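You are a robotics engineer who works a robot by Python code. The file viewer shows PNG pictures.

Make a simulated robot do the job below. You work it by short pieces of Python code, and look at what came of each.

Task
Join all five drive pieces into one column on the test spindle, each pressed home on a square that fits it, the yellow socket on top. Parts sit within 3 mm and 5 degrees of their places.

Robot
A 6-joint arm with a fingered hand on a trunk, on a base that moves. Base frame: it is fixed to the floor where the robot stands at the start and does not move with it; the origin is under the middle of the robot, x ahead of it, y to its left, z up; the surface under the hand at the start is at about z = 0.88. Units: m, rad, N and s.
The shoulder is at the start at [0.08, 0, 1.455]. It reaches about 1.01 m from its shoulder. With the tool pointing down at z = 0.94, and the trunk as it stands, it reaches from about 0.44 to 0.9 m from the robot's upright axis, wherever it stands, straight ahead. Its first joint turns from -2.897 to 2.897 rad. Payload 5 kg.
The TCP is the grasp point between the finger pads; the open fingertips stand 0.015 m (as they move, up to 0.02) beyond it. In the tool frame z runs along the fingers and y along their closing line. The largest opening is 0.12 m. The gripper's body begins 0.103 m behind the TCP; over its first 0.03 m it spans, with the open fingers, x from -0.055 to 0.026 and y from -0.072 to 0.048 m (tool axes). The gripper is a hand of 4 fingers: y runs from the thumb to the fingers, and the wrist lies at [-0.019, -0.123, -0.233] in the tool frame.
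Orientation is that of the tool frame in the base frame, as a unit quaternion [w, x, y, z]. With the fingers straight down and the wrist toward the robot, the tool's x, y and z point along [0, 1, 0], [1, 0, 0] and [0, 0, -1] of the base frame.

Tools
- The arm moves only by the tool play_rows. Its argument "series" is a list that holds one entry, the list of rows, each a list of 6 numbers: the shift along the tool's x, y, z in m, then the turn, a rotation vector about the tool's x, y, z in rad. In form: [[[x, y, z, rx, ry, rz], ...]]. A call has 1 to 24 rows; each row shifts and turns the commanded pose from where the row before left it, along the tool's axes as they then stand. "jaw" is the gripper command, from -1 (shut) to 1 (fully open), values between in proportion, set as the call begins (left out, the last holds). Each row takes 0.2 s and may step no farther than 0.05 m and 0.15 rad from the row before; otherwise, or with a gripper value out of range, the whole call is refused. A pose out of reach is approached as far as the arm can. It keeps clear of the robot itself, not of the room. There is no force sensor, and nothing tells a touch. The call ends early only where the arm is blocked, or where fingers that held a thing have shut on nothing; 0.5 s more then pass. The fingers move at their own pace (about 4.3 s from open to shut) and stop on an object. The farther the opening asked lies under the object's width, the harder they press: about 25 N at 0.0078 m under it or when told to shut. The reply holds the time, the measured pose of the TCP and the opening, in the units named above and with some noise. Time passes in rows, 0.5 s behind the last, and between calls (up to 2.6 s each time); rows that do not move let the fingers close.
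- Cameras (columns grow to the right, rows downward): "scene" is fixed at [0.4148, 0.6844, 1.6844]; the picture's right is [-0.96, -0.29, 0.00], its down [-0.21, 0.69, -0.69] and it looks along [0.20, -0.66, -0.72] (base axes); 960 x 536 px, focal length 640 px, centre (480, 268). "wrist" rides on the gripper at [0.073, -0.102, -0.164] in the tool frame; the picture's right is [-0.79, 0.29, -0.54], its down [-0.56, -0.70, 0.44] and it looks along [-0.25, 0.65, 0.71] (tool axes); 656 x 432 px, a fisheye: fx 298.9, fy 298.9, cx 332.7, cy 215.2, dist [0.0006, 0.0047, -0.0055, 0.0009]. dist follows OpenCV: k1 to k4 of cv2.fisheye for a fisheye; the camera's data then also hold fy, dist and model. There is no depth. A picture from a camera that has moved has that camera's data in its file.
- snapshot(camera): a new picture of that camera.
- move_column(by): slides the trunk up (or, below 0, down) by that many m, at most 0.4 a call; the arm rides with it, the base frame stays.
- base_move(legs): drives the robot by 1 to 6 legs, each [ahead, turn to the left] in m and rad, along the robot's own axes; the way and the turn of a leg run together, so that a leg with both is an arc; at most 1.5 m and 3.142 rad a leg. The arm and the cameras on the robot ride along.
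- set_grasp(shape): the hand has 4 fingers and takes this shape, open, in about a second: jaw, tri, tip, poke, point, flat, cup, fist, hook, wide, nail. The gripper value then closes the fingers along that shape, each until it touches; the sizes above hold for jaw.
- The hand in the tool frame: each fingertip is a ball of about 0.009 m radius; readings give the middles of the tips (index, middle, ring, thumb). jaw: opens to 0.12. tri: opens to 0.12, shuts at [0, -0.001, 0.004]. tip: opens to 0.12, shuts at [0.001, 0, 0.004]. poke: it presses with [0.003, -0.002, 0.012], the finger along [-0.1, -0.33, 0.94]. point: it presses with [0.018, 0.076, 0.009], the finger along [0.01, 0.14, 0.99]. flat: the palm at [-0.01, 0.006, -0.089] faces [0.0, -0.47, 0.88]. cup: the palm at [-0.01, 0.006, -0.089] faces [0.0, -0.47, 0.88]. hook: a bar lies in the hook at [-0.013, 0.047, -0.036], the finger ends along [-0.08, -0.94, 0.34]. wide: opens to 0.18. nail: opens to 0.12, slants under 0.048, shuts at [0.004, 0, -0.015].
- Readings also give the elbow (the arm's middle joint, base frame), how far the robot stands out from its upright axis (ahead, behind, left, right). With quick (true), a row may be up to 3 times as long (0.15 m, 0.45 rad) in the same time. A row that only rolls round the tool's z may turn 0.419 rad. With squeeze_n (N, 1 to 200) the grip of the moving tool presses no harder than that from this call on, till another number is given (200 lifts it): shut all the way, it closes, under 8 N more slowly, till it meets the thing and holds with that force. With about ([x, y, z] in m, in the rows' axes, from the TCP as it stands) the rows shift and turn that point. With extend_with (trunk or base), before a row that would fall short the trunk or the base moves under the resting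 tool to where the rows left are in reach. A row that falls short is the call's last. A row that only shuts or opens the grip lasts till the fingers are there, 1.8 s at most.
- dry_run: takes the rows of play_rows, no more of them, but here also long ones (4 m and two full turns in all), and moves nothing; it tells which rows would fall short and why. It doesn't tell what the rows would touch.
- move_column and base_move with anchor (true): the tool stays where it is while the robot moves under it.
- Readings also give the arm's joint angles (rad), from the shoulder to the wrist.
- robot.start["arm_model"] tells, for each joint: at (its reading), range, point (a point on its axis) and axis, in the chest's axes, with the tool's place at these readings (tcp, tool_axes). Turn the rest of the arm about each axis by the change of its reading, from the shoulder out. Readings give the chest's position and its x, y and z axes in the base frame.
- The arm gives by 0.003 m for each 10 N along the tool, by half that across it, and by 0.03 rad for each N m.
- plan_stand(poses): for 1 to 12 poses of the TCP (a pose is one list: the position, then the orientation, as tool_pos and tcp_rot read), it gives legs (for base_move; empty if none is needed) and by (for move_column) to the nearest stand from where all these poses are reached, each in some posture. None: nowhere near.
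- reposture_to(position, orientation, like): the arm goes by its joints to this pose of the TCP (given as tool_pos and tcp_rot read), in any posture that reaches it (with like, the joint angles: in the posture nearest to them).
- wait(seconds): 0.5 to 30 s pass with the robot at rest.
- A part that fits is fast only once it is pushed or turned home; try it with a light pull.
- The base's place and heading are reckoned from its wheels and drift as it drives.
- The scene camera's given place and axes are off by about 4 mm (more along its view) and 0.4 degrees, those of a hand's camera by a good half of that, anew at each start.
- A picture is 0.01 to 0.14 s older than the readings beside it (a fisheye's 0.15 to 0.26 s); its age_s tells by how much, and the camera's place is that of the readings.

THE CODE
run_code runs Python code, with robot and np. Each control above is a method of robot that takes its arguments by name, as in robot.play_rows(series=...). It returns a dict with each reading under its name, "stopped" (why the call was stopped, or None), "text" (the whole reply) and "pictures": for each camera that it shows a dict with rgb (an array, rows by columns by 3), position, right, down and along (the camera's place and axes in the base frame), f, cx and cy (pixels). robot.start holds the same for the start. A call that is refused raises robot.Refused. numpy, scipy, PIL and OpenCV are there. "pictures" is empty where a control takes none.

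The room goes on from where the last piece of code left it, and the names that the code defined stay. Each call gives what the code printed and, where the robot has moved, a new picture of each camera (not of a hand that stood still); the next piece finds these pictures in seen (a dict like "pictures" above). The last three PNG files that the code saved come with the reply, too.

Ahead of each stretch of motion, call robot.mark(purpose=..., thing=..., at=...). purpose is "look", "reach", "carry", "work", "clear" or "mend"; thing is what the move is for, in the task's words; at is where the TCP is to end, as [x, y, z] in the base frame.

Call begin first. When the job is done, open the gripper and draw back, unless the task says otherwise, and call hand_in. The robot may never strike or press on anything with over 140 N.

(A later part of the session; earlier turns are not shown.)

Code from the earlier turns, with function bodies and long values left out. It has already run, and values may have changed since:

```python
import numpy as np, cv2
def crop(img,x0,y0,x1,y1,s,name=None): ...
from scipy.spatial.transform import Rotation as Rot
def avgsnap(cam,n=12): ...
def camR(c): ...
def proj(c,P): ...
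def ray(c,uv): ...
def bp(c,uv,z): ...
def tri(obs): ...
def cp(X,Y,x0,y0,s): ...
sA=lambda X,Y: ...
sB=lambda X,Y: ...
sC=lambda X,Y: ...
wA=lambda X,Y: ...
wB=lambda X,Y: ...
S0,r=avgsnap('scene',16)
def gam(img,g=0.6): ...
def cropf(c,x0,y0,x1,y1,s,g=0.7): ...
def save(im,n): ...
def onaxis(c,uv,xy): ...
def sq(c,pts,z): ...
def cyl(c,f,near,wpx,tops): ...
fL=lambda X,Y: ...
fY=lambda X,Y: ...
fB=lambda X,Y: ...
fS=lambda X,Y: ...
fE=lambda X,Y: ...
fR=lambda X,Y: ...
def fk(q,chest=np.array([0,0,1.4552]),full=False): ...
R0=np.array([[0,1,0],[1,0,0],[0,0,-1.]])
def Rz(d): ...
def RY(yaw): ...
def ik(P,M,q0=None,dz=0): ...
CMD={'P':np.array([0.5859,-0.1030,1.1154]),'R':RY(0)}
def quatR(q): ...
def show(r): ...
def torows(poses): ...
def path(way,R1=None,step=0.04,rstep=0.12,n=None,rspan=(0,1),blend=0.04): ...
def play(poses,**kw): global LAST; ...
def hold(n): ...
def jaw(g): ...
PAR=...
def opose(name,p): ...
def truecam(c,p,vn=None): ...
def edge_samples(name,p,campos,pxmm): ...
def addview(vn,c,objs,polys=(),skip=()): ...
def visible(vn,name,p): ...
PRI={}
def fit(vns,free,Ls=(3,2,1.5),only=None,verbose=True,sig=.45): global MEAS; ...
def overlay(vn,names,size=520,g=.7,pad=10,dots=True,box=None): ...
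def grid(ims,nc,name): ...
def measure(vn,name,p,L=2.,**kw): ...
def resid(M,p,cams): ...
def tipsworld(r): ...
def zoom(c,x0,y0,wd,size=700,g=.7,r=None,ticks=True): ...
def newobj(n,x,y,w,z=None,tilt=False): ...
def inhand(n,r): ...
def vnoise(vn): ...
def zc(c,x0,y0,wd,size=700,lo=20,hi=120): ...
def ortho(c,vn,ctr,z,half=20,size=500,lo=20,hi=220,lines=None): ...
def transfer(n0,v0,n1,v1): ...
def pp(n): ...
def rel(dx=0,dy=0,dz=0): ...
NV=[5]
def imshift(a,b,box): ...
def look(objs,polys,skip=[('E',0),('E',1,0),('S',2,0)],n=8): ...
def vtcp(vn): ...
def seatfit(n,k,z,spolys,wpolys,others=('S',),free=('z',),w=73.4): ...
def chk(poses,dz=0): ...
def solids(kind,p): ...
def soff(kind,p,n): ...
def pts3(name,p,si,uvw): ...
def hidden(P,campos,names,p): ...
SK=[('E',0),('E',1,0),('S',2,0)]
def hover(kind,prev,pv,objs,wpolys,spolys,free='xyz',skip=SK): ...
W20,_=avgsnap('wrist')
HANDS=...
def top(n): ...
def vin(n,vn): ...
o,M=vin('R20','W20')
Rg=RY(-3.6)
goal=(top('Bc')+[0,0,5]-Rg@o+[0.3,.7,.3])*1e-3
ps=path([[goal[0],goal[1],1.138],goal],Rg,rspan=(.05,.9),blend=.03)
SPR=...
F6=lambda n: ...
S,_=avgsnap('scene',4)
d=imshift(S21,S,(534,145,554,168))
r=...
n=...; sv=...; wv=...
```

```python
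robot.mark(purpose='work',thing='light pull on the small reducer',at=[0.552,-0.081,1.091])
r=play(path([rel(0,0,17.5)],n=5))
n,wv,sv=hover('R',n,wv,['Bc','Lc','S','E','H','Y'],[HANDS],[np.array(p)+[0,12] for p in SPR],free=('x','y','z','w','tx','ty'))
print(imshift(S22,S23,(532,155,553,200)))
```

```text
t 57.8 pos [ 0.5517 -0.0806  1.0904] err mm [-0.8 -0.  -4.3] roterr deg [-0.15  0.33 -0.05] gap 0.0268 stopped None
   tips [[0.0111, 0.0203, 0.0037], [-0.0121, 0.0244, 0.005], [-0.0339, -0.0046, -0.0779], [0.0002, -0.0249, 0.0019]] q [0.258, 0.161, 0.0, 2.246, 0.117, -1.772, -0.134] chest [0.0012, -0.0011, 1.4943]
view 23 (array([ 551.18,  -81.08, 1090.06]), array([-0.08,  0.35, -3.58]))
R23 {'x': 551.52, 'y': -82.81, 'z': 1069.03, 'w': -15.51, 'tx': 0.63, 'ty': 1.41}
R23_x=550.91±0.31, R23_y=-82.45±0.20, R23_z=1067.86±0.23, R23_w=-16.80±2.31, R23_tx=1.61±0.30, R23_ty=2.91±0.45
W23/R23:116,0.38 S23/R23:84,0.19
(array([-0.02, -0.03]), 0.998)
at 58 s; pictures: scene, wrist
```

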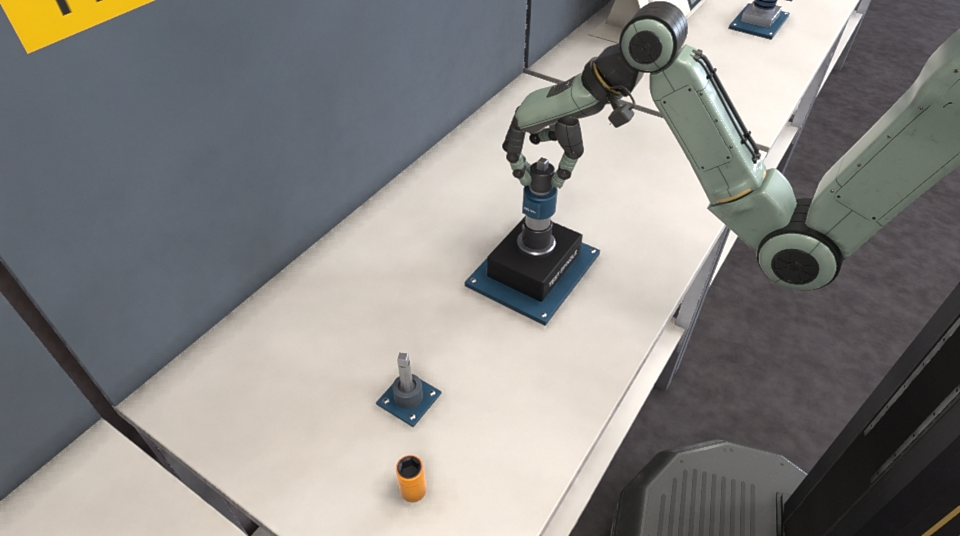

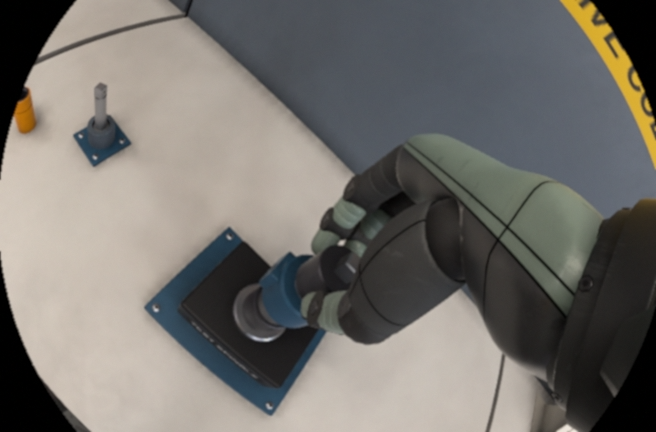

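```python
robot.mark(purpose='clear',thing='small reducer (third drive piece)',at=[0.552,-0.081,1.091])
r=play([(rel(0,0,-3),CMD['R'])]*4,jaw=jaw(0.056))
assert r['finger_gap']>.048
W24,_=avgsnap('wrist');S24,_=avgsnap('scene');print(imshift(S23,S24,(533,155,552,200)))
ps=path([[0.553,-0.080,1.135],[0.666,0.227,1.06],[0.666,0.227,1.008]],RY(20),rspan=(.2,.9),blend=.035)
assert chk(ps,.04)<1e-3
robot.mark(purpose='reach',thing='extension (fourth drive piece)',at=[0.666,0.227,0.9665])
r=play(ps)
W25,_=avgsnap('wrist',16);S25,_=avgsnap('scene',16);NV[0]=25
grid([zoom(W24,240,200,140,520),zoom(W25,240,200,140,520,r=r),zoom(S25,350,300,130,520,r=r)],3,'a.png')
```

```text
t 59.1 pos [ 0.5505 -0.0829  1.0911] err mm [-2.  -2.3 -0.6] roterr deg [-0.16  0.17 -0.21] gap 0.0527 stopped None
   tips [[0.0104, 0.0361, 0.0048], [-0.0124, 0.0385, 0.0043], [-0.0328, -0.0065, -0.0707], [0.0002, -0.0379, 0.0039]] q [0.258, 0.161, 0.0, 2.246, 0.113, -1.77, -0.133] chest [0.0001, -0.0003, 1.4945]
(array([-0.03,  0.03]), 0.993)
ik worst 0.0 margin 0.131 last q [-0.34  0.37  0.    1.65  0.01 -1.37 -0.01]
t 61.9 pos [0.6644 0.2271 1.0048] err mm [-1.6  0.1 -3.2] roterr deg [-0.35  0.1   0.2 ] gap 0.0558 stopped None
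   tips [[0.0115, 0.0364, 0.0049], [-0.0111, 0.0373, 0.0049], [-0.0335, -0.0082, -0.0659], [0.0002, -0.0379, 0.0039]] q [-0.337, 0.365, 0.0, 1.651, 0.005, -1.374, -0.014] chest [-0.0, -0.0002, 1.4945]
at 62 s; pictures: scene, wrist, a.png
```

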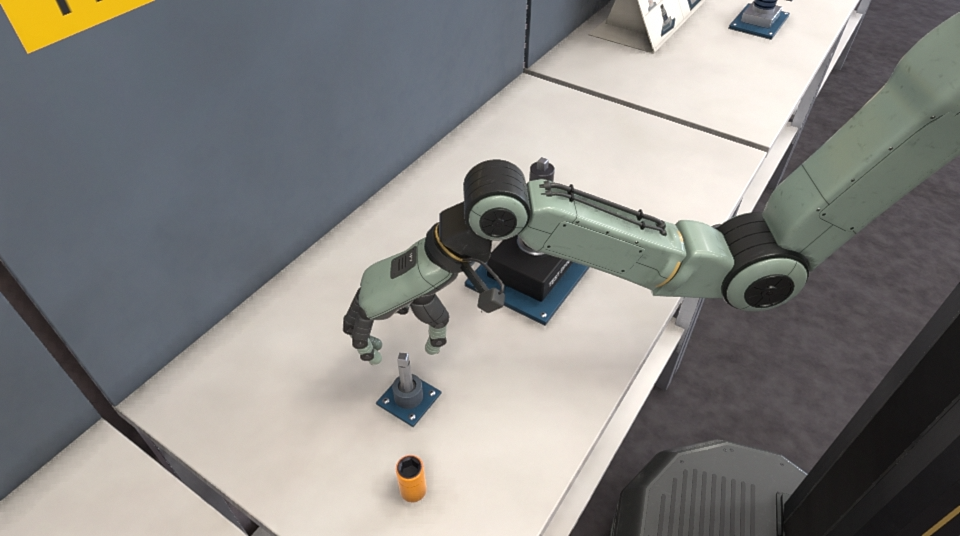

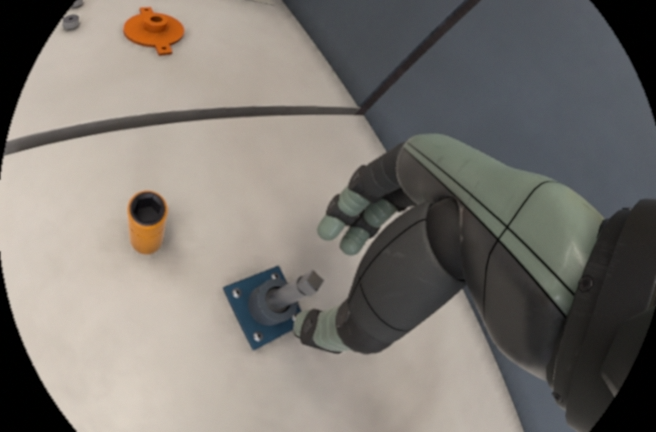

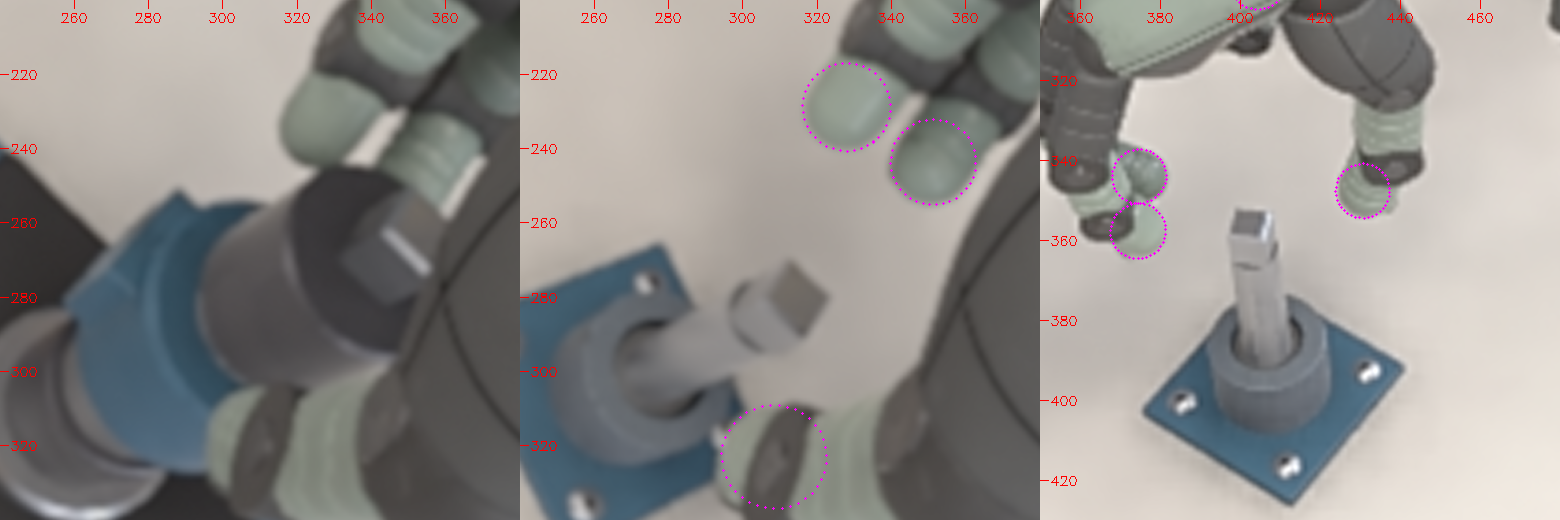

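```python
HAND56=[(410,128),(656,190),(656,432),(540,385),(497,352),(465,293),(420,332),(370,358),(335,355),(298,345),(290,325),(294,312),(306,304),(322,305),(340,300),(348,285),(353,262),(338,256),(336,243),(318,243),(314,225),(350,175),(400,145)]
addview('W25',W25,['E','H','Y'],polys=[HAND56],skip=SK);addview('S25',S25,['E','H','Y'],skip=SK)
fit(['W25'],vnoise('W25'),Ls=(3,2,1.5),verbose=2)
PAR['E_tx']=0;PAR['E_ty']=0
fit(['S0','S25','W0','W3','W4','W13','W25'],['E_r','E_h','E_a','E_s','E_x','E_y','E_w']+vnoise('W25'),only=['E','H','Y'],Ls=(2,1.5),verbose=2)
print(vtcp('W25'))
newobj('Rc',552.2,-83.1,-16.5,1067.6,True)
addview('W24',W24,['Rc','Bc','Lc','S','E','H'],polys=[HAND56],skip=SK);fit(['W24'],vnoise('W24'),Ls=(3,2,1.5),verbose=2);print(vtcp('W24'))
def hexl(im,r,w,half):
    s=im.shape[0];C=np.array([[r*np.cos(a),-r*np.sin(a)] for a in np.radians(w+60*np.arange(6))]);cv2.polylines(im,[np.round(C*s/2/half+s/2).astype(np.int32)],True,(255,0,0),1);return im
grid([overlay('W25','E',500,box=(265,255,80)),ortho(W25,'W25',top('E')[:2],top('E')[2],half=15,lo=60,hi=190,lines=[(9,PAR['E_w'],(255,0,0))]),overlay('W25','Y',500),
hexl(ortho(W25,'W25',(PAR['Y_px'],PAR['Y_py']),PAR['zt']+PAR['Y_h'],lo=10,hi=110),14,PAR['Y_w'],20),hexl(ortho(S0,None,(PAR['Y_px'],PAR['Y_py']),PAR['zt']+PAR['Y_h'],lo=10,hi=110),14,PAR['Y_w'],20),overlay('W24',['Rc','Bc'],500)],3,'a.png')
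```

```text
W25_nx=1.08±0.29, W25_ny=-0.10±0.29, W25_nz=-1.73±0.22, W25_na=-0.05±0.06, W25_nb=0.00±0.06, W25_nc=0.02±0.05
W25/E:83,0.39 W25/H:154,0.34 W25/Y:158,0.38
E_r=8.39±0.05, E_h=85.22±0.75, E_a=6.27±0.06, E_s=14.20±0.76, E_x=665.84±0.07, E_y=226.89±0.06, E_w=9.76±1.24, W25_nx=0.90±0.29, W25_ny=-0.06±0.28, W25_nz=-1.54±0.23, W25_na=-0.04±0.06, W25_nb=0.01±0.06, W25_nc=-0.00±0.06
S0/E:60,0.16 S0/Y:147,0.35 S0/H:119,0.10 S25/E:60,0.14 S25/H:119,0.10 S25/Y:147,0.36 W0/E:53,0.18 W0/Y:30,0.42 W0/H:75,0.11 W3/Y:180,0.27 W3/E:55,0.17 W3/H:62,0.12 W4/Y:190,0.31 W4/E:62,0.17 W4/H:93,0.14 W13/E:57,0.13 W13/H:97,0.10 W13/Y:78,0.12 W25/E:83,0.30 W25/H:154,0.36 W25/Y:153,0.35
(array([ 663.  ,  225.24, 1007.32]), array([-0.24,  0.27, 20.13]))
W24_nx=0.29±0.16, W24_ny=0.29±0.14, W24_nz=0.50±0.20, W24_na=0.11±0.03, W24_nb=-0.02±0.03, W24_nc=0.05±0.02
W24/Rc:115,0.37 W24/Bc:125,0.22 W24/Lc:82,0.22 W24/S:303,0.21 W24/E:59,0.22 W24/H:104,0.11
(array([ 549.76,  -81.44, 1091.88]), array([-0.17,  0.07, -3.77]))
at 62 s; pictures: a.png
```

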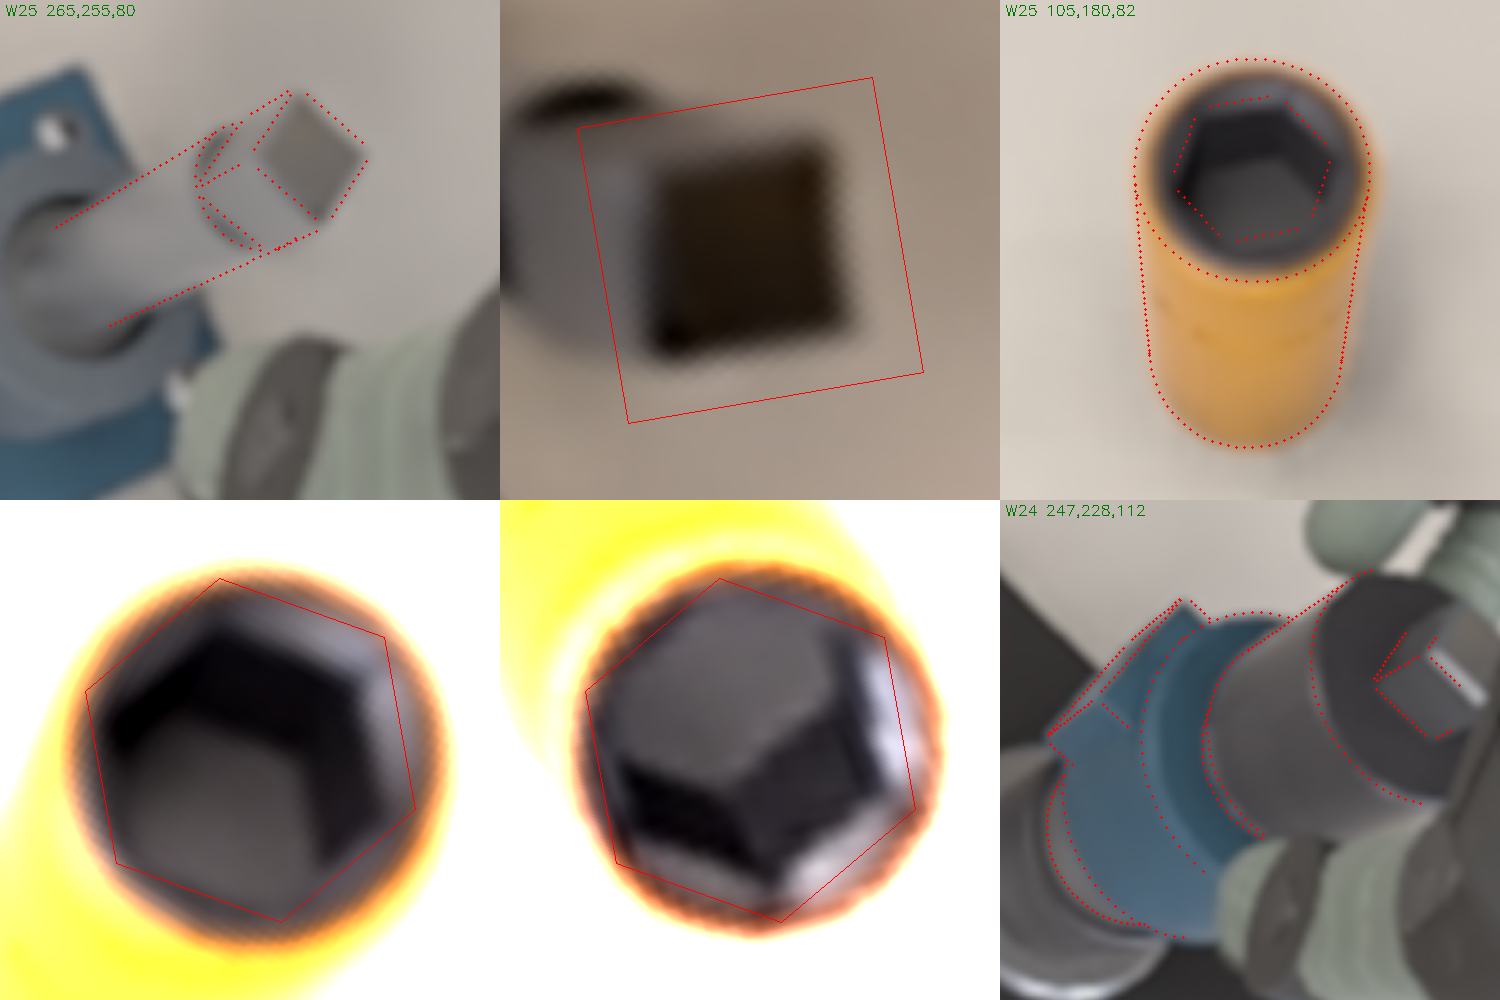

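```python
r=play(path([rel(1.9,1.3,-12),rel(1.9,1.3,-41)],n=5,blend=.008),jaw=jaw(0.04))
W,S=look(['E','H','Y'],[HAND56,[(295,310),(300,294),(345,285),(345,320)]])
o,M=vin('E','W26');print(o,o+M[:,2]*78)
grid([zoom(W,260,210,120,700,r=r),overlay('W26','EH',700)],2,'a.png')
```

```text
t 63.3 pos [0.6672 0.2277 0.9645] err mm [-0.7 -0.6 -2.5] roterr deg [-0.35  0.1   0.2 ] gap 0.04 stopped None
   tips [[0.011, 0.0277, 0.0047], [-0.0111, 0.0289, 0.0055], [-0.0335, -0.0082, -0.0659], [0.0006, -0.03, 0.0038]] q [-0.337, 0.344, 0.0, 1.56, 0.005, -1.262, -0.014] chest [-0.0, -0.0001, 1.4945]
view 26 (array([666.48, 227.08, 966.2 ]), array([-0.21,  0.19, 20.15]))
[ 0.2894 -0.3498 81.2559] [ 0.0544 -0.6529  3.2568]
at 63 s; pictures: scene, wrist, a.png
```

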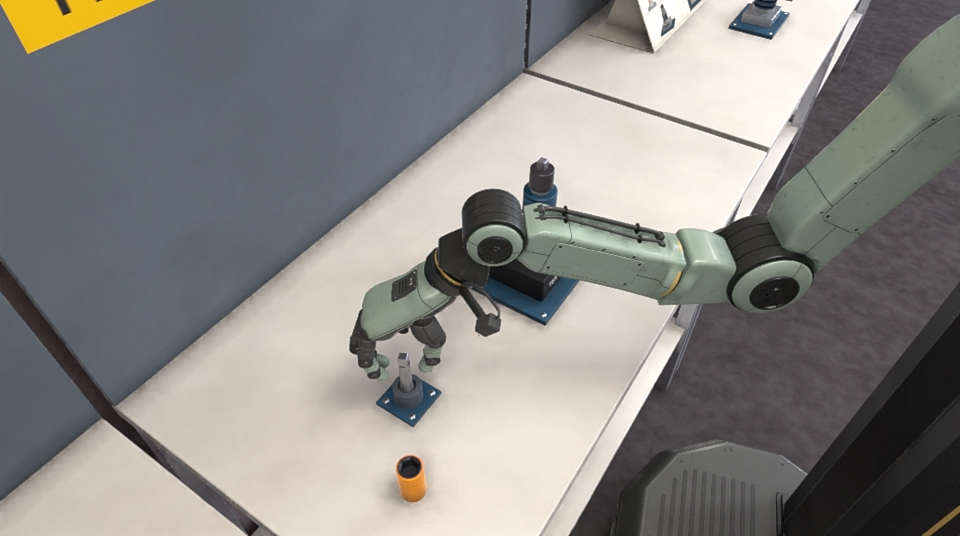

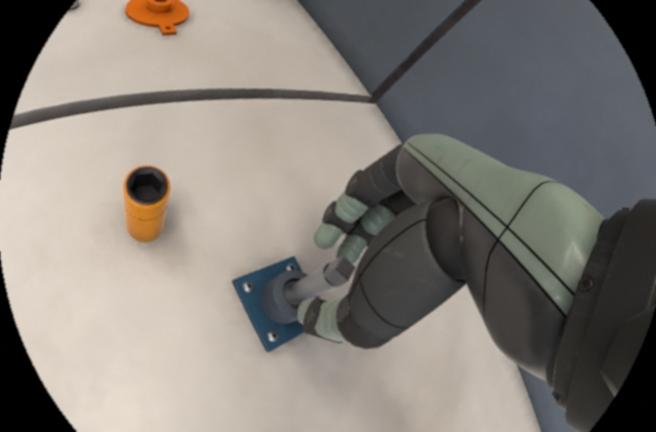

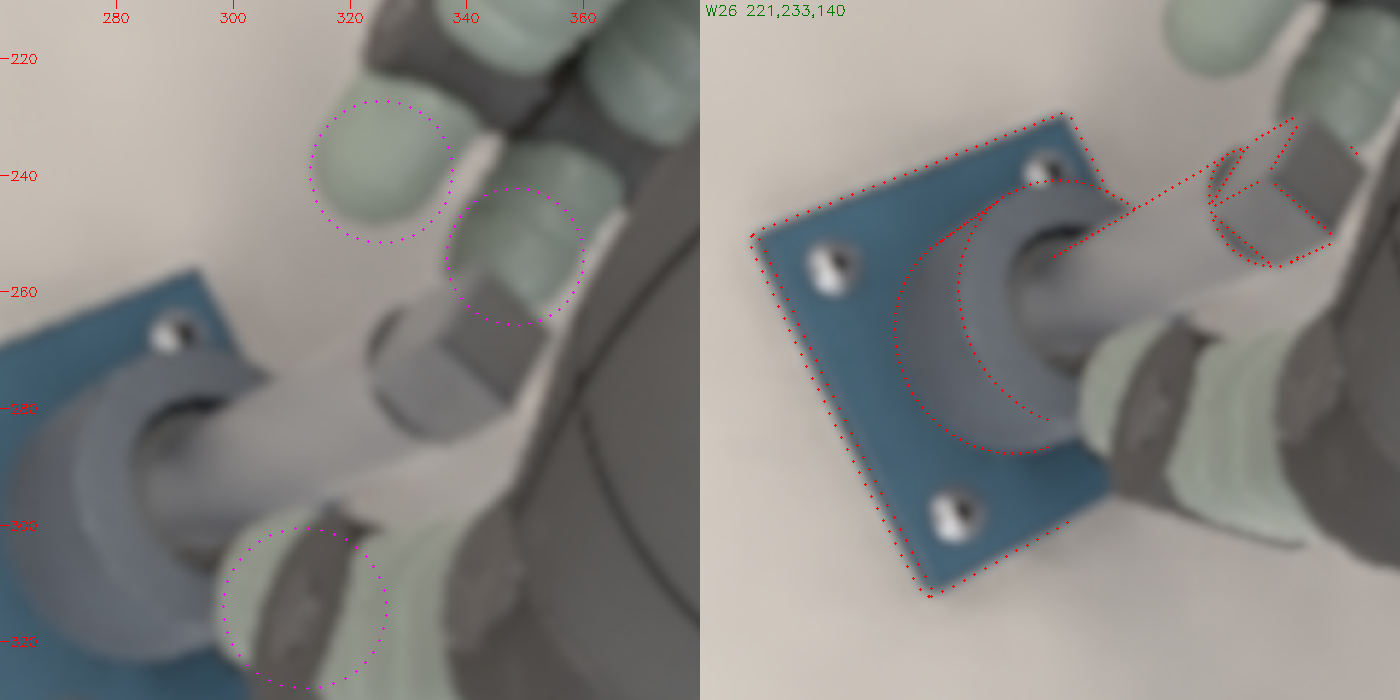

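```python
p=CMD['P']-CMD['R'][:,1]*.0015
r=play([(p,CMD['R'])]*9,jaw=-1,squeeze_n=40)
W27,_=avgsnap('wrist',16);S27,_=avgsnap('scene',16);NV[0]=27
grid([zoom(W27,260,210,120,700,r=r),zoom(S27,360,320,90,700,r=r)],2,'a.png')
```

```text
t 65.6 pos [0.6672 0.2265 0.966 ] err mm [ 0.7 -1.3 -1. ] roterr deg [-0.19  0.13 -0.05] gap 0.0033 stopped None
   tips [[0.0126, 0.0094, 0.0055], [-0.0118, 0.0107, 0.0051], [-0.0337, -0.0091, -0.0742], [0.0003, -0.0149, 0.0037]] q [-0.337, 0.34, 0.0, 1.566, 0.005, -1.262, -0.014] chest [0.0001, -0.0001, 1.4945]
at 66 s; pictures: scene, wrist, a.png
```

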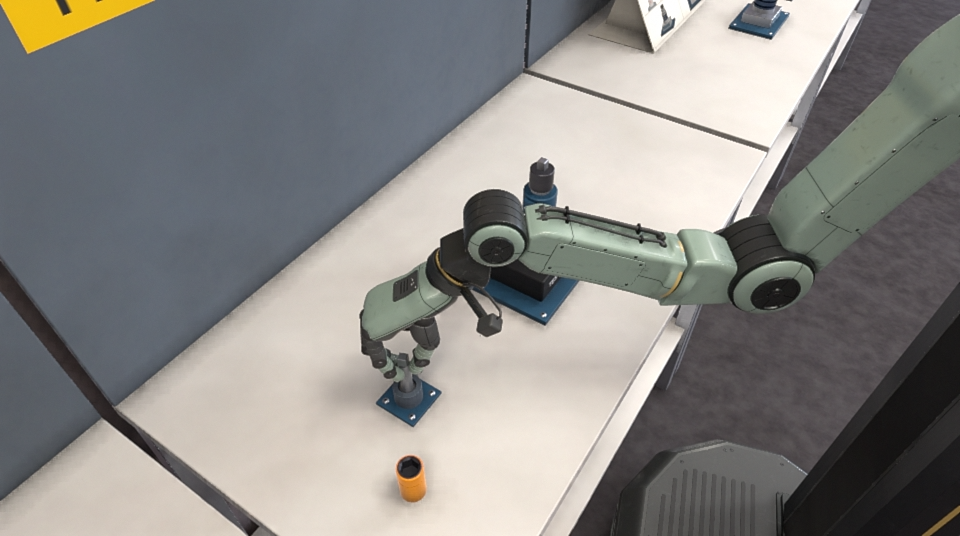

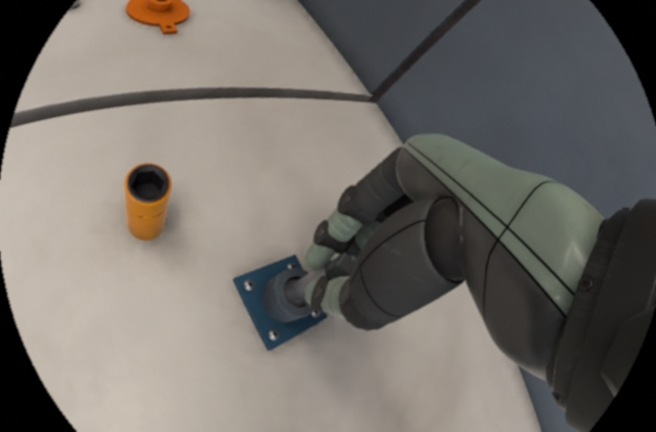

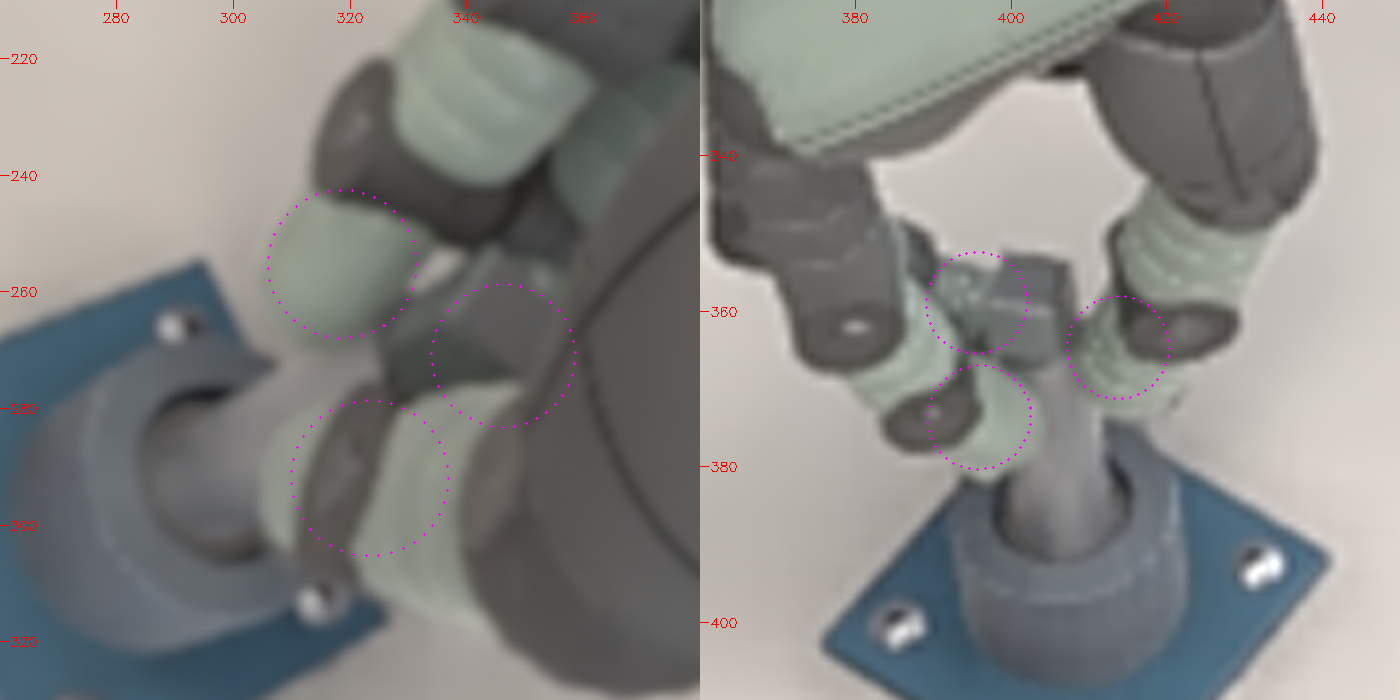

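```python
HANDE=[(410,128),(656,190),(656,432),(540,385),(497,352),(465,288),(420,312),(370,336),(340,322),(312,314),(302,300),(303,286),(312,277),(324,273),(332,276),(350,273),(356,264),(362,250),(345,250),(330,258),(324,268),(312,272),(302,264),(304,245),(320,215),(350,175),(400,145)]
fr=newobj('E27',PAR['E_x'],PAR['E_y'],PAR['E_w'],PAR['zt']+PAR['H_ph'],True)
SK2=SK+[('E27',0),('E27',1,0)]
addview('W27',W27,['E27','H','Y'],polys=[HANDE],skip=SK2)
addview('S27',S27,['E27','H'],polys=[[(380,345),(390,350),(395,364),(401,367),(405,372),(403,380),(398,383),(380,380)],[(408,361),(412,345),(430,345),(425,376),(411,375),(407,368)]],skip=SK2)
fit(['W27'],vnoise('W27'),Ls=(3,2,1.5),only=['H','Y'],verbose=False);print(vtcp('W27'))
PAR['E27_ty']=.8
for k in('x','y'): PRI['E27_'+k]=(PAR['E_'+k],.5)
fit(['W27','S27'],[f for f in fr if f!='E27_z'],Ls=(2.5,2,1.5),only=['E27'])
print(top('E27'),top('E'))
grid([zc(W26,315,245,50,500,40,150),zc(W27,315,245,50,500,30,130),overlay('W27',['E27'],500,box=(280,235,90)),zc(S26,388,346,32,500,60,230),zc(S27,388,346,32,500,40,170),overlay('S27',['E27'],500)],3,'a.png')
```

```text
(array([664.77, 226.44, 965.19]), array([-0.03,  0.17, 20.02]))
E27_x=665.84±0.34, E27_y=226.54±0.25, E27_w=7.16±1.28, E27_tx=-0.37±0.18, E27_ty=0.03±0.24
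W27/E27:48,0.11 S27/E27:40,0.14
[665.8969 227.1789 984.3608] [665.8398 226.8926 984.3629]
at 66 s; pictures: a.png
```

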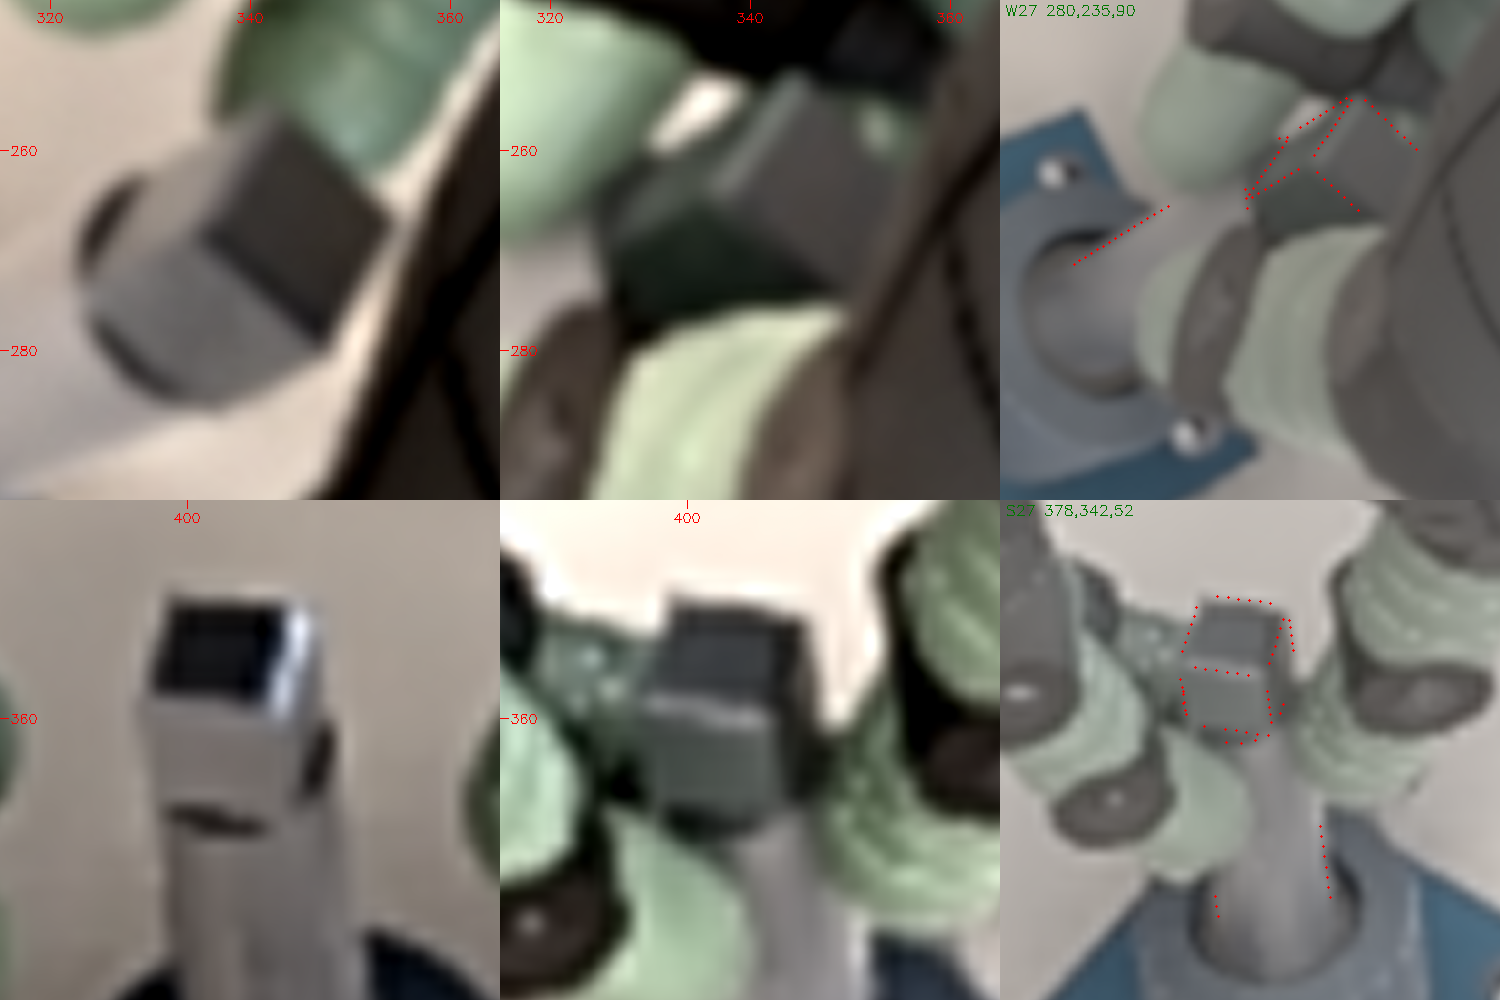

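```python
robot.mark(purpose='carry',thing='extension (fourth drive piece)',at=[0.552,-0.083,1.202])
r=robot.move_column(by=0.065);CMD['P']=CMD['P']+[0,0,.065];show(r);LAST=r;print(r['trunk travel left (down, up)'])
W,S=look(['H','Y'],[HANDE,[(270,280),(320,260),(320,310),(270,312)]],n=12)
grid([zoom(W28,230,220,140,700),zoom(S28,350,280,130,700)],2,'a.png')
```

```text
t 66.9 pos [0.6656 0.2259 1.0294] err mm [-0.9 -1.9 -2.6] roterr deg [-0.22  0.29 -0.05] gap 0.0025 stopped None
   tips [[0.0126, 0.0084, 0.0053], [-0.0118, 0.0103, 0.0056], [-0.0323, -0.0055, -0.0788], [0.0002, -0.0146, 0.0031]] q [-0.337, 0.339, 0.0, 1.566, 0.005, -1.262, -0.014] chest [0.0001, -0.0007, 1.5601]
[-0.839, 0.001]
view 28 (array([ 664.45,  226.47, 1029.85]), array([-0.12,  0.21, 20.01]))
at 67 s; pictures: scene, wrist, a.png
```

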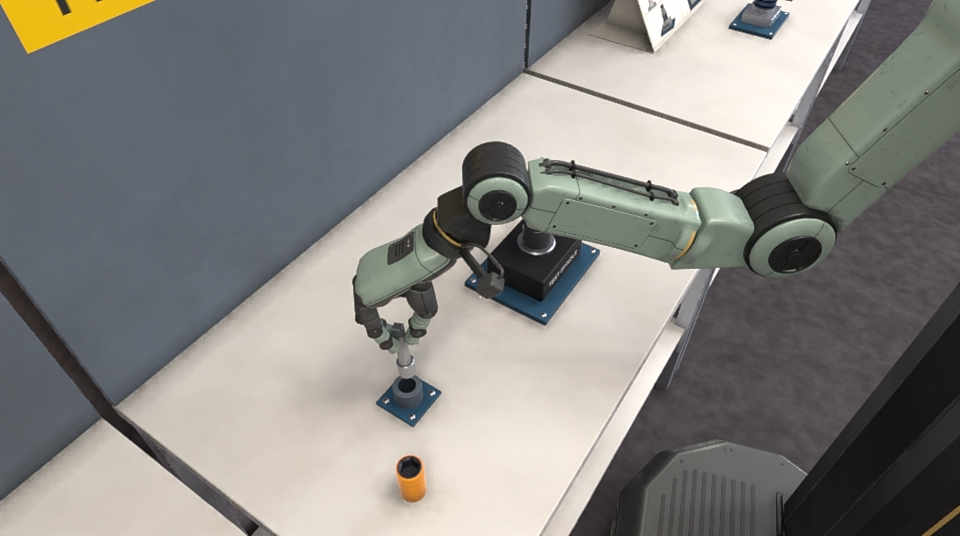

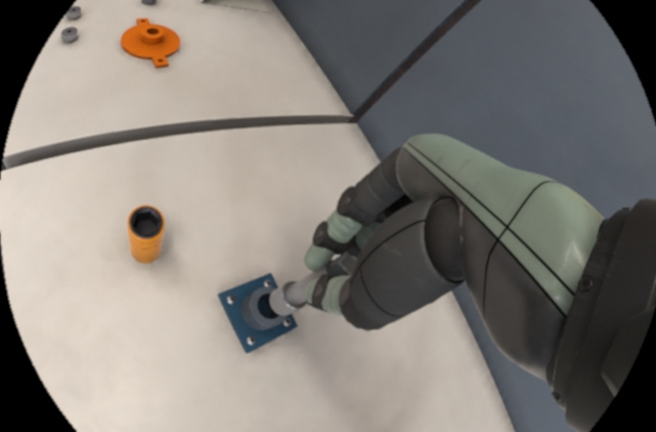

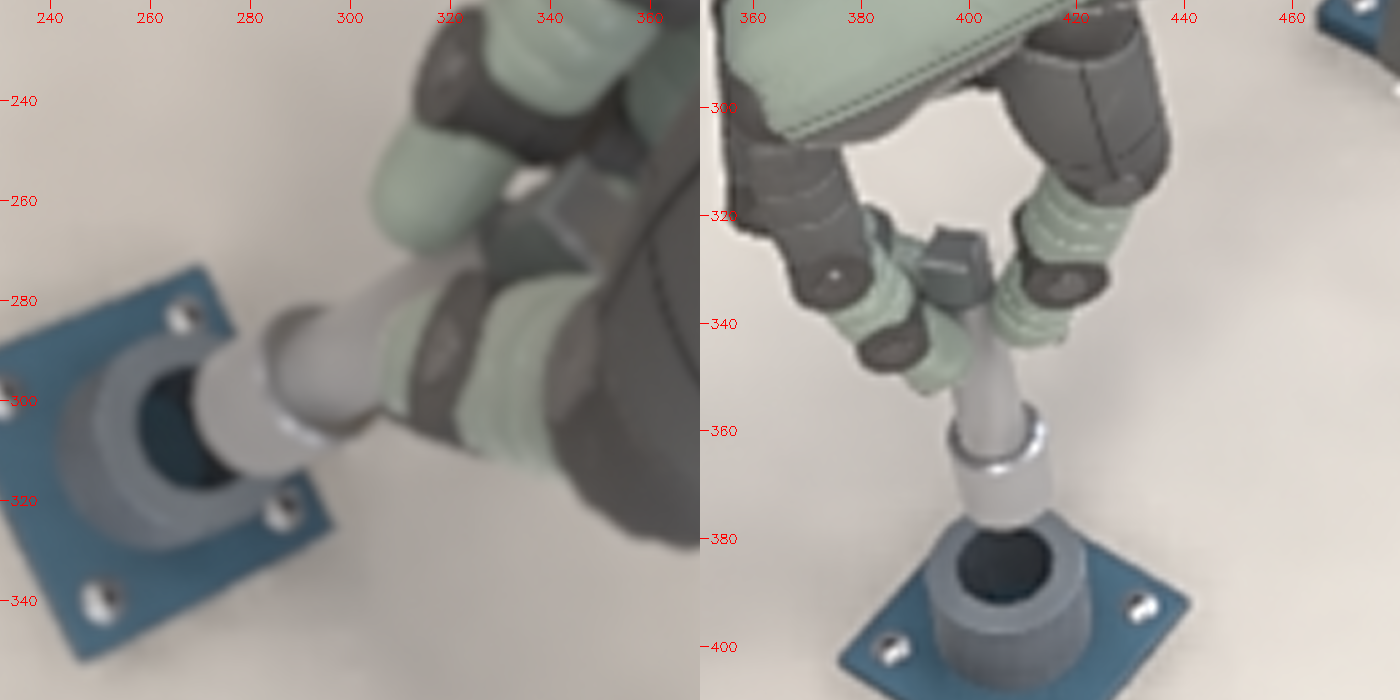

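```python
fr=newobj('E28',0,0,0,0,True);transfer('E27','W27','E28','W28')
addview('W28',W28,['E28','H','Y'],polys=[HANDE])
addview('S28',S28,['E28','H'],polys=[[(372,312),(386,318),(389,334),(396,336),(401,343),(400,351),(394,355),(372,350)],[(405,330),(408,312),(430,312),(422,346),(408,347),(402,341)]])
PAR['E28_x']-=3.5;PAR['E28_y']-=1.3;PAR['E28_ty']+=2.6;PAR['E28_tx']-=1;PAR['E_h0']=23
fit(['W28','S28'],fr+['E_r0','E_h0'],Ls=(4,3,2,1.5),only=['E28'])
fit(['W28','S28'],fr+['E_r0','E_h0','E_h']+vnoise('W28'),Ls=(2,1.5))
print(vin('E28','W28'))
grid([overlay('W28',['E28'],500),overlay('S28',['E28'],500),ortho(W28,'W28',top('E28')[:2],top('E28')[2],half=15,lo=30,hi=130,lines=[(9,PAR['E28_w'],(255,0,0))]),zc(W27,315,245,50,500,30,130),zc(W28,315,245,50,500,30,130),ortho(S28,None,top('E28')[:2],top('E28')[2],half=15,lo=30,hi=150,lines=[(9,PAR['E28_w'],(255,0,0))])],3,'a.png')
```

```text
E28 {'x': 665.48, 'y': 226.43, 'z': 949.6, 'w': 7.15, 'tx': -0.47, 'ty': 0.05}
E28_x=662.88±0.14, E28_y=225.74±0.11, E28_w=4.01±1.81, E28_z=949.40±0.29, E28_tx=-0.76±0.12, E28_ty=2.56±0.14, E_r0=12.20±0.08, E_h0=27.07±0.29
W28/E28:145,0.20 S28/E28:81,0.13
E28_x=662.48±0.19, E28_y=226.12±0.17, E28_w=3.87±1.83, E28_z=950.77±0.47, E28_tx=-0.33±0.18, E28_ty=3.24±0.27, E_r0=12.36±0.08, E_h0=26.16±0.40, E_h=82.99±0.64
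W28/E28:150,0.18 W28/H:177,0.33 W28/Y:152,0.31 S28/E28:91,0.17 S28/H:117,0.12
(array([ 0.4556, -1.6806, 79.112 ]), array([[-0.2776,  0.9606, -0.0156],
       [ 0.9592,  0.2781,  0.0514],
       [ 0.0537, -0.0007, -0.9986]]))
at 67 s; pictures: a.png
```

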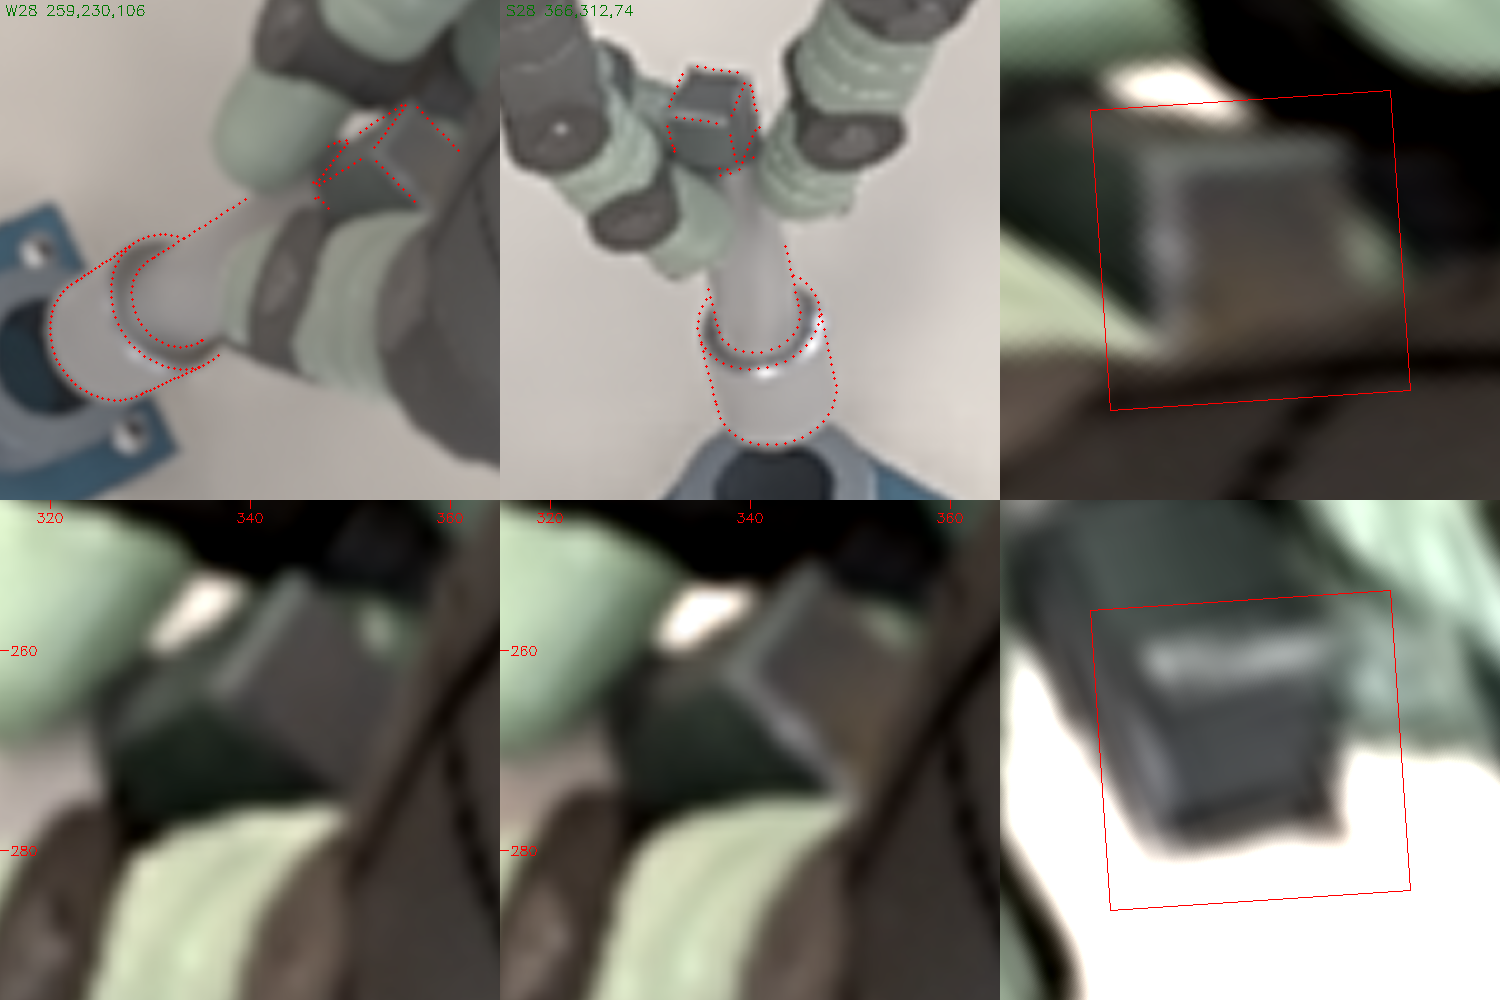

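```python
PAR['E_h']=84.2;fit(['W28','S28'],fr+['E_r0','E_h0'],Ls=(2,1.5),only=['E28'])
o,M=vin('E28','W28');Rg=Rz(-16.5)@M.T
print(np.degrees(Rot.from_matrix(Rg@R0.T).as_rotvec()))
goal=(top('Rc')+[0,0,8]-Rg@o+[2.0,.6,.3])*1e-3;print(goal)
ps=path([[0.645,0.17,1.15],[goal[0]+.02,goal[1]+.06,1.222],[goal[0],goal[1],1.222],goal],Rg,rspan=(.1,.85),blend=.05)
assert chk(ps,.105)<1e-3
r=play(ps)
SKc=[('S',2,0)];COL=['Rc','Bc','Lc','S','H','Y']
n,wv,sv=hover('E','E28','W28',COL,[HANDE],[],skip=SKc)
grid([overlay(wv,[n,'Rc','Bc'],750,box=(215,225,150)),zoom(globals()[sv],495,75,120,750)],2,'a.png')
```

```text
E28_x=662.69±0.14, E28_y=225.94±0.10, E28_w=3.70±1.81, E28_z=950.10±0.28, E28_tx=-0.56±0.12, E28_ty=2.83±0.14, E_r0=12.28±0.08, E_h0=26.69±0.28
W28/E28:150,0.20 S28/E28:83,0.15
[-0.5408 -2.645  -0.1814]
[ 0.5521 -0.082   1.2033]
ik worst 0.0 margin 0.095 last q [ 0.28  0.22  0.    2.32  0.18 -1.86 -0.17]
t 69.9 pos [ 0.5509 -0.0823  1.2025] err mm [-1.2 -0.3 -0.8] roterr deg [0.14 0.13 0.02] gap 0.0021 stopped None
   tips [[0.0126, 0.0084, 0.0053], [-0.0118, 0.0103, 0.0056], [-0.0323, -0.0055, -0.0788], [0.0002, -0.0146, 0.0031]] q [0.286, 0.223, 0.0, 2.314, 0.178, -1.862, -0.171] chest [0.0001, -0.0011, 1.5601]
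view 29 (array([ 550.72,  -82.1 , 1200.78]), array([-0.36, -2.52, -0.24]))
E29 {'x': 552.68, 'y': -82.38, 'z': 1121.01, 'w': -16.55, 'tx': 0.19, 'ty': 0.13}
E29_x=552.43±0.10, E29_y=-82.29±0.09, E29_z=1121.34±0.20
W29/E29:153,0.23 S29/E29:105,0.26
at 70 s; pictures: scene, wrist, a.png
```

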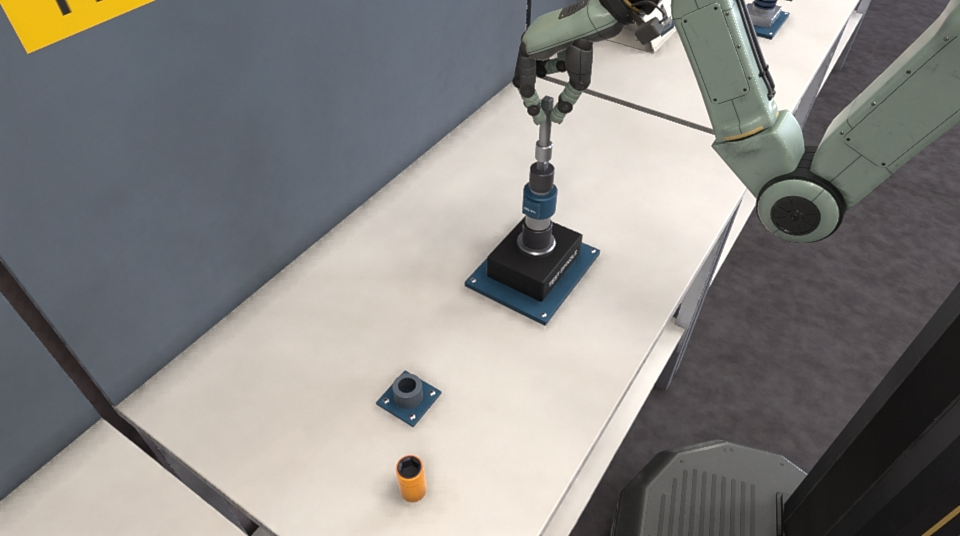

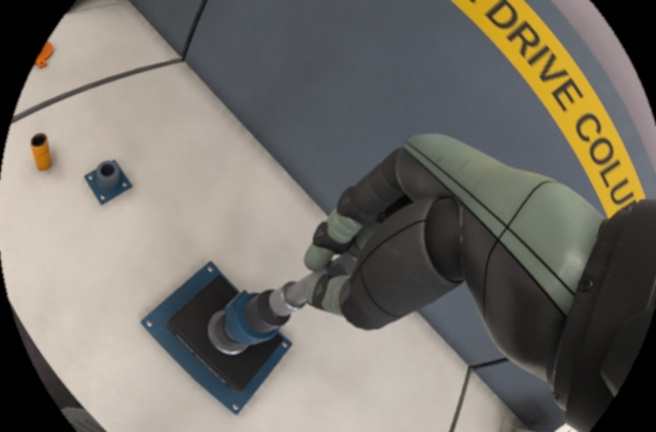

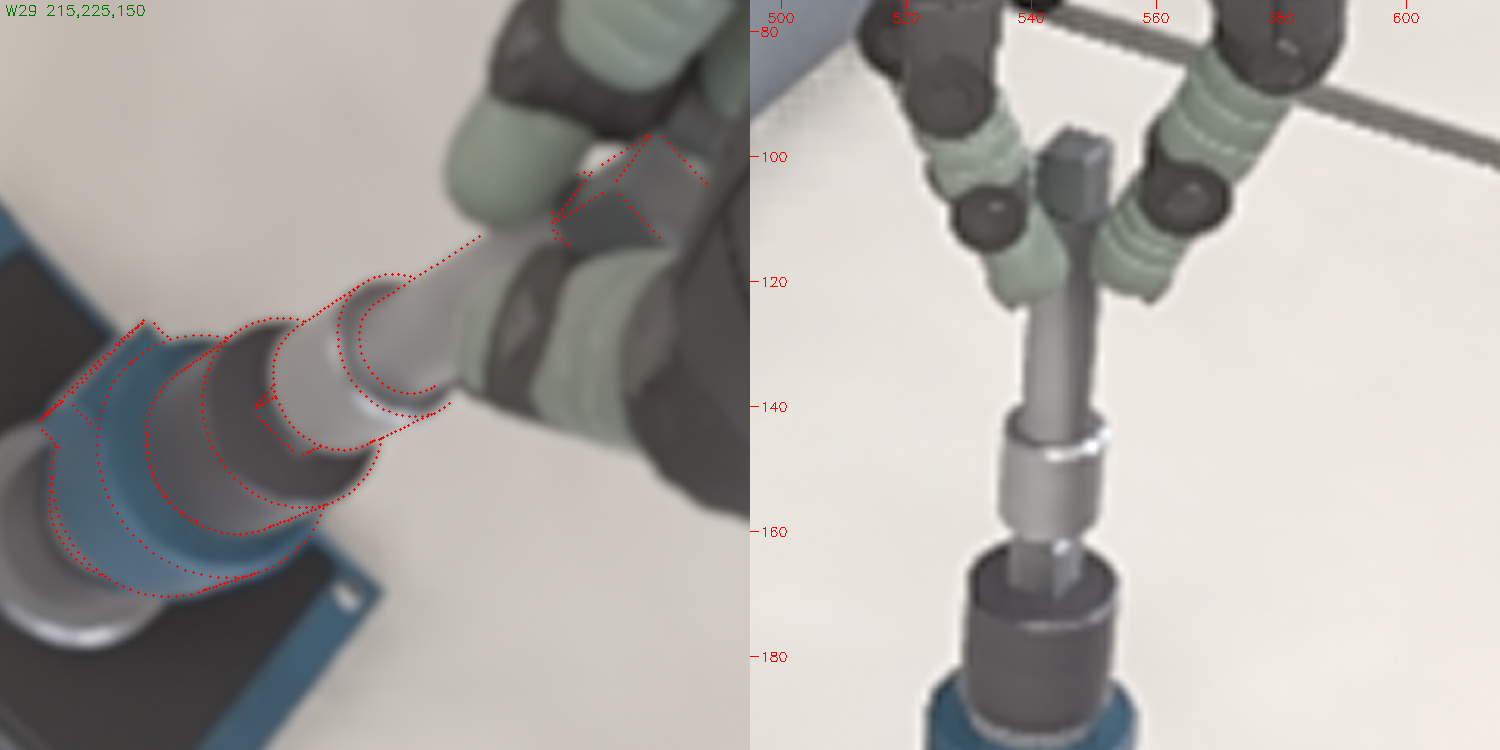

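```python
SPE=[[(515,85),(536,88),(541,100),(541,108),(546,113),(546,121),(539,126),(525,122)],[(553,106),(565,85),(585,88),(562,126),(550,123),(548,115)]]
addview('S29',S29,['E29']+COL,polys=SPE,skip=SKc)
fit(['W29','S29'],F6('E29')+['Rc_x','Rc_y','Rc_z'],only=['E29','Rc'],Ls=(2,1.5))
print(top('Rc'))
grid([overlay('W29',['E29','Rc'],500),overlay('S29',['E29','Rc'],500),ortho(W29,'W29',top('E29')[:2],top('E29')[2],half=15,lo=30,hi=130,lines=[(9,-16.5,(255,0,0))]),zc(W28,315,245,50,500,30,130),zc(W29,315,245,50,500,30,130),ortho(S26,None,top('Rc')[:2],top('Rc')[2],half=15,lo=30,hi=200,lines=[(9,-16.5,(255,0,0))])],3,'a.png')
```

```text
E29_x=552.25±0.12, E29_y=-82.15±0.11, E29_z=1121.27±0.21, E29_w=-16.71±1.44, E29_tx=0.52±0.13, E29_ty=0.55±0.15, Rc_x=552.29±0.13, Rc_y=-83.21±0.14, Rc_z=1067.77±0.23
W29/E29:150,0.17 W29/Rc:120,0.21 S29/E29:85,0.21 S29/Rc:109,0.29
[ 552.2883  -83.2135 1115.4038]
at 70 s; pictures: a.png
```

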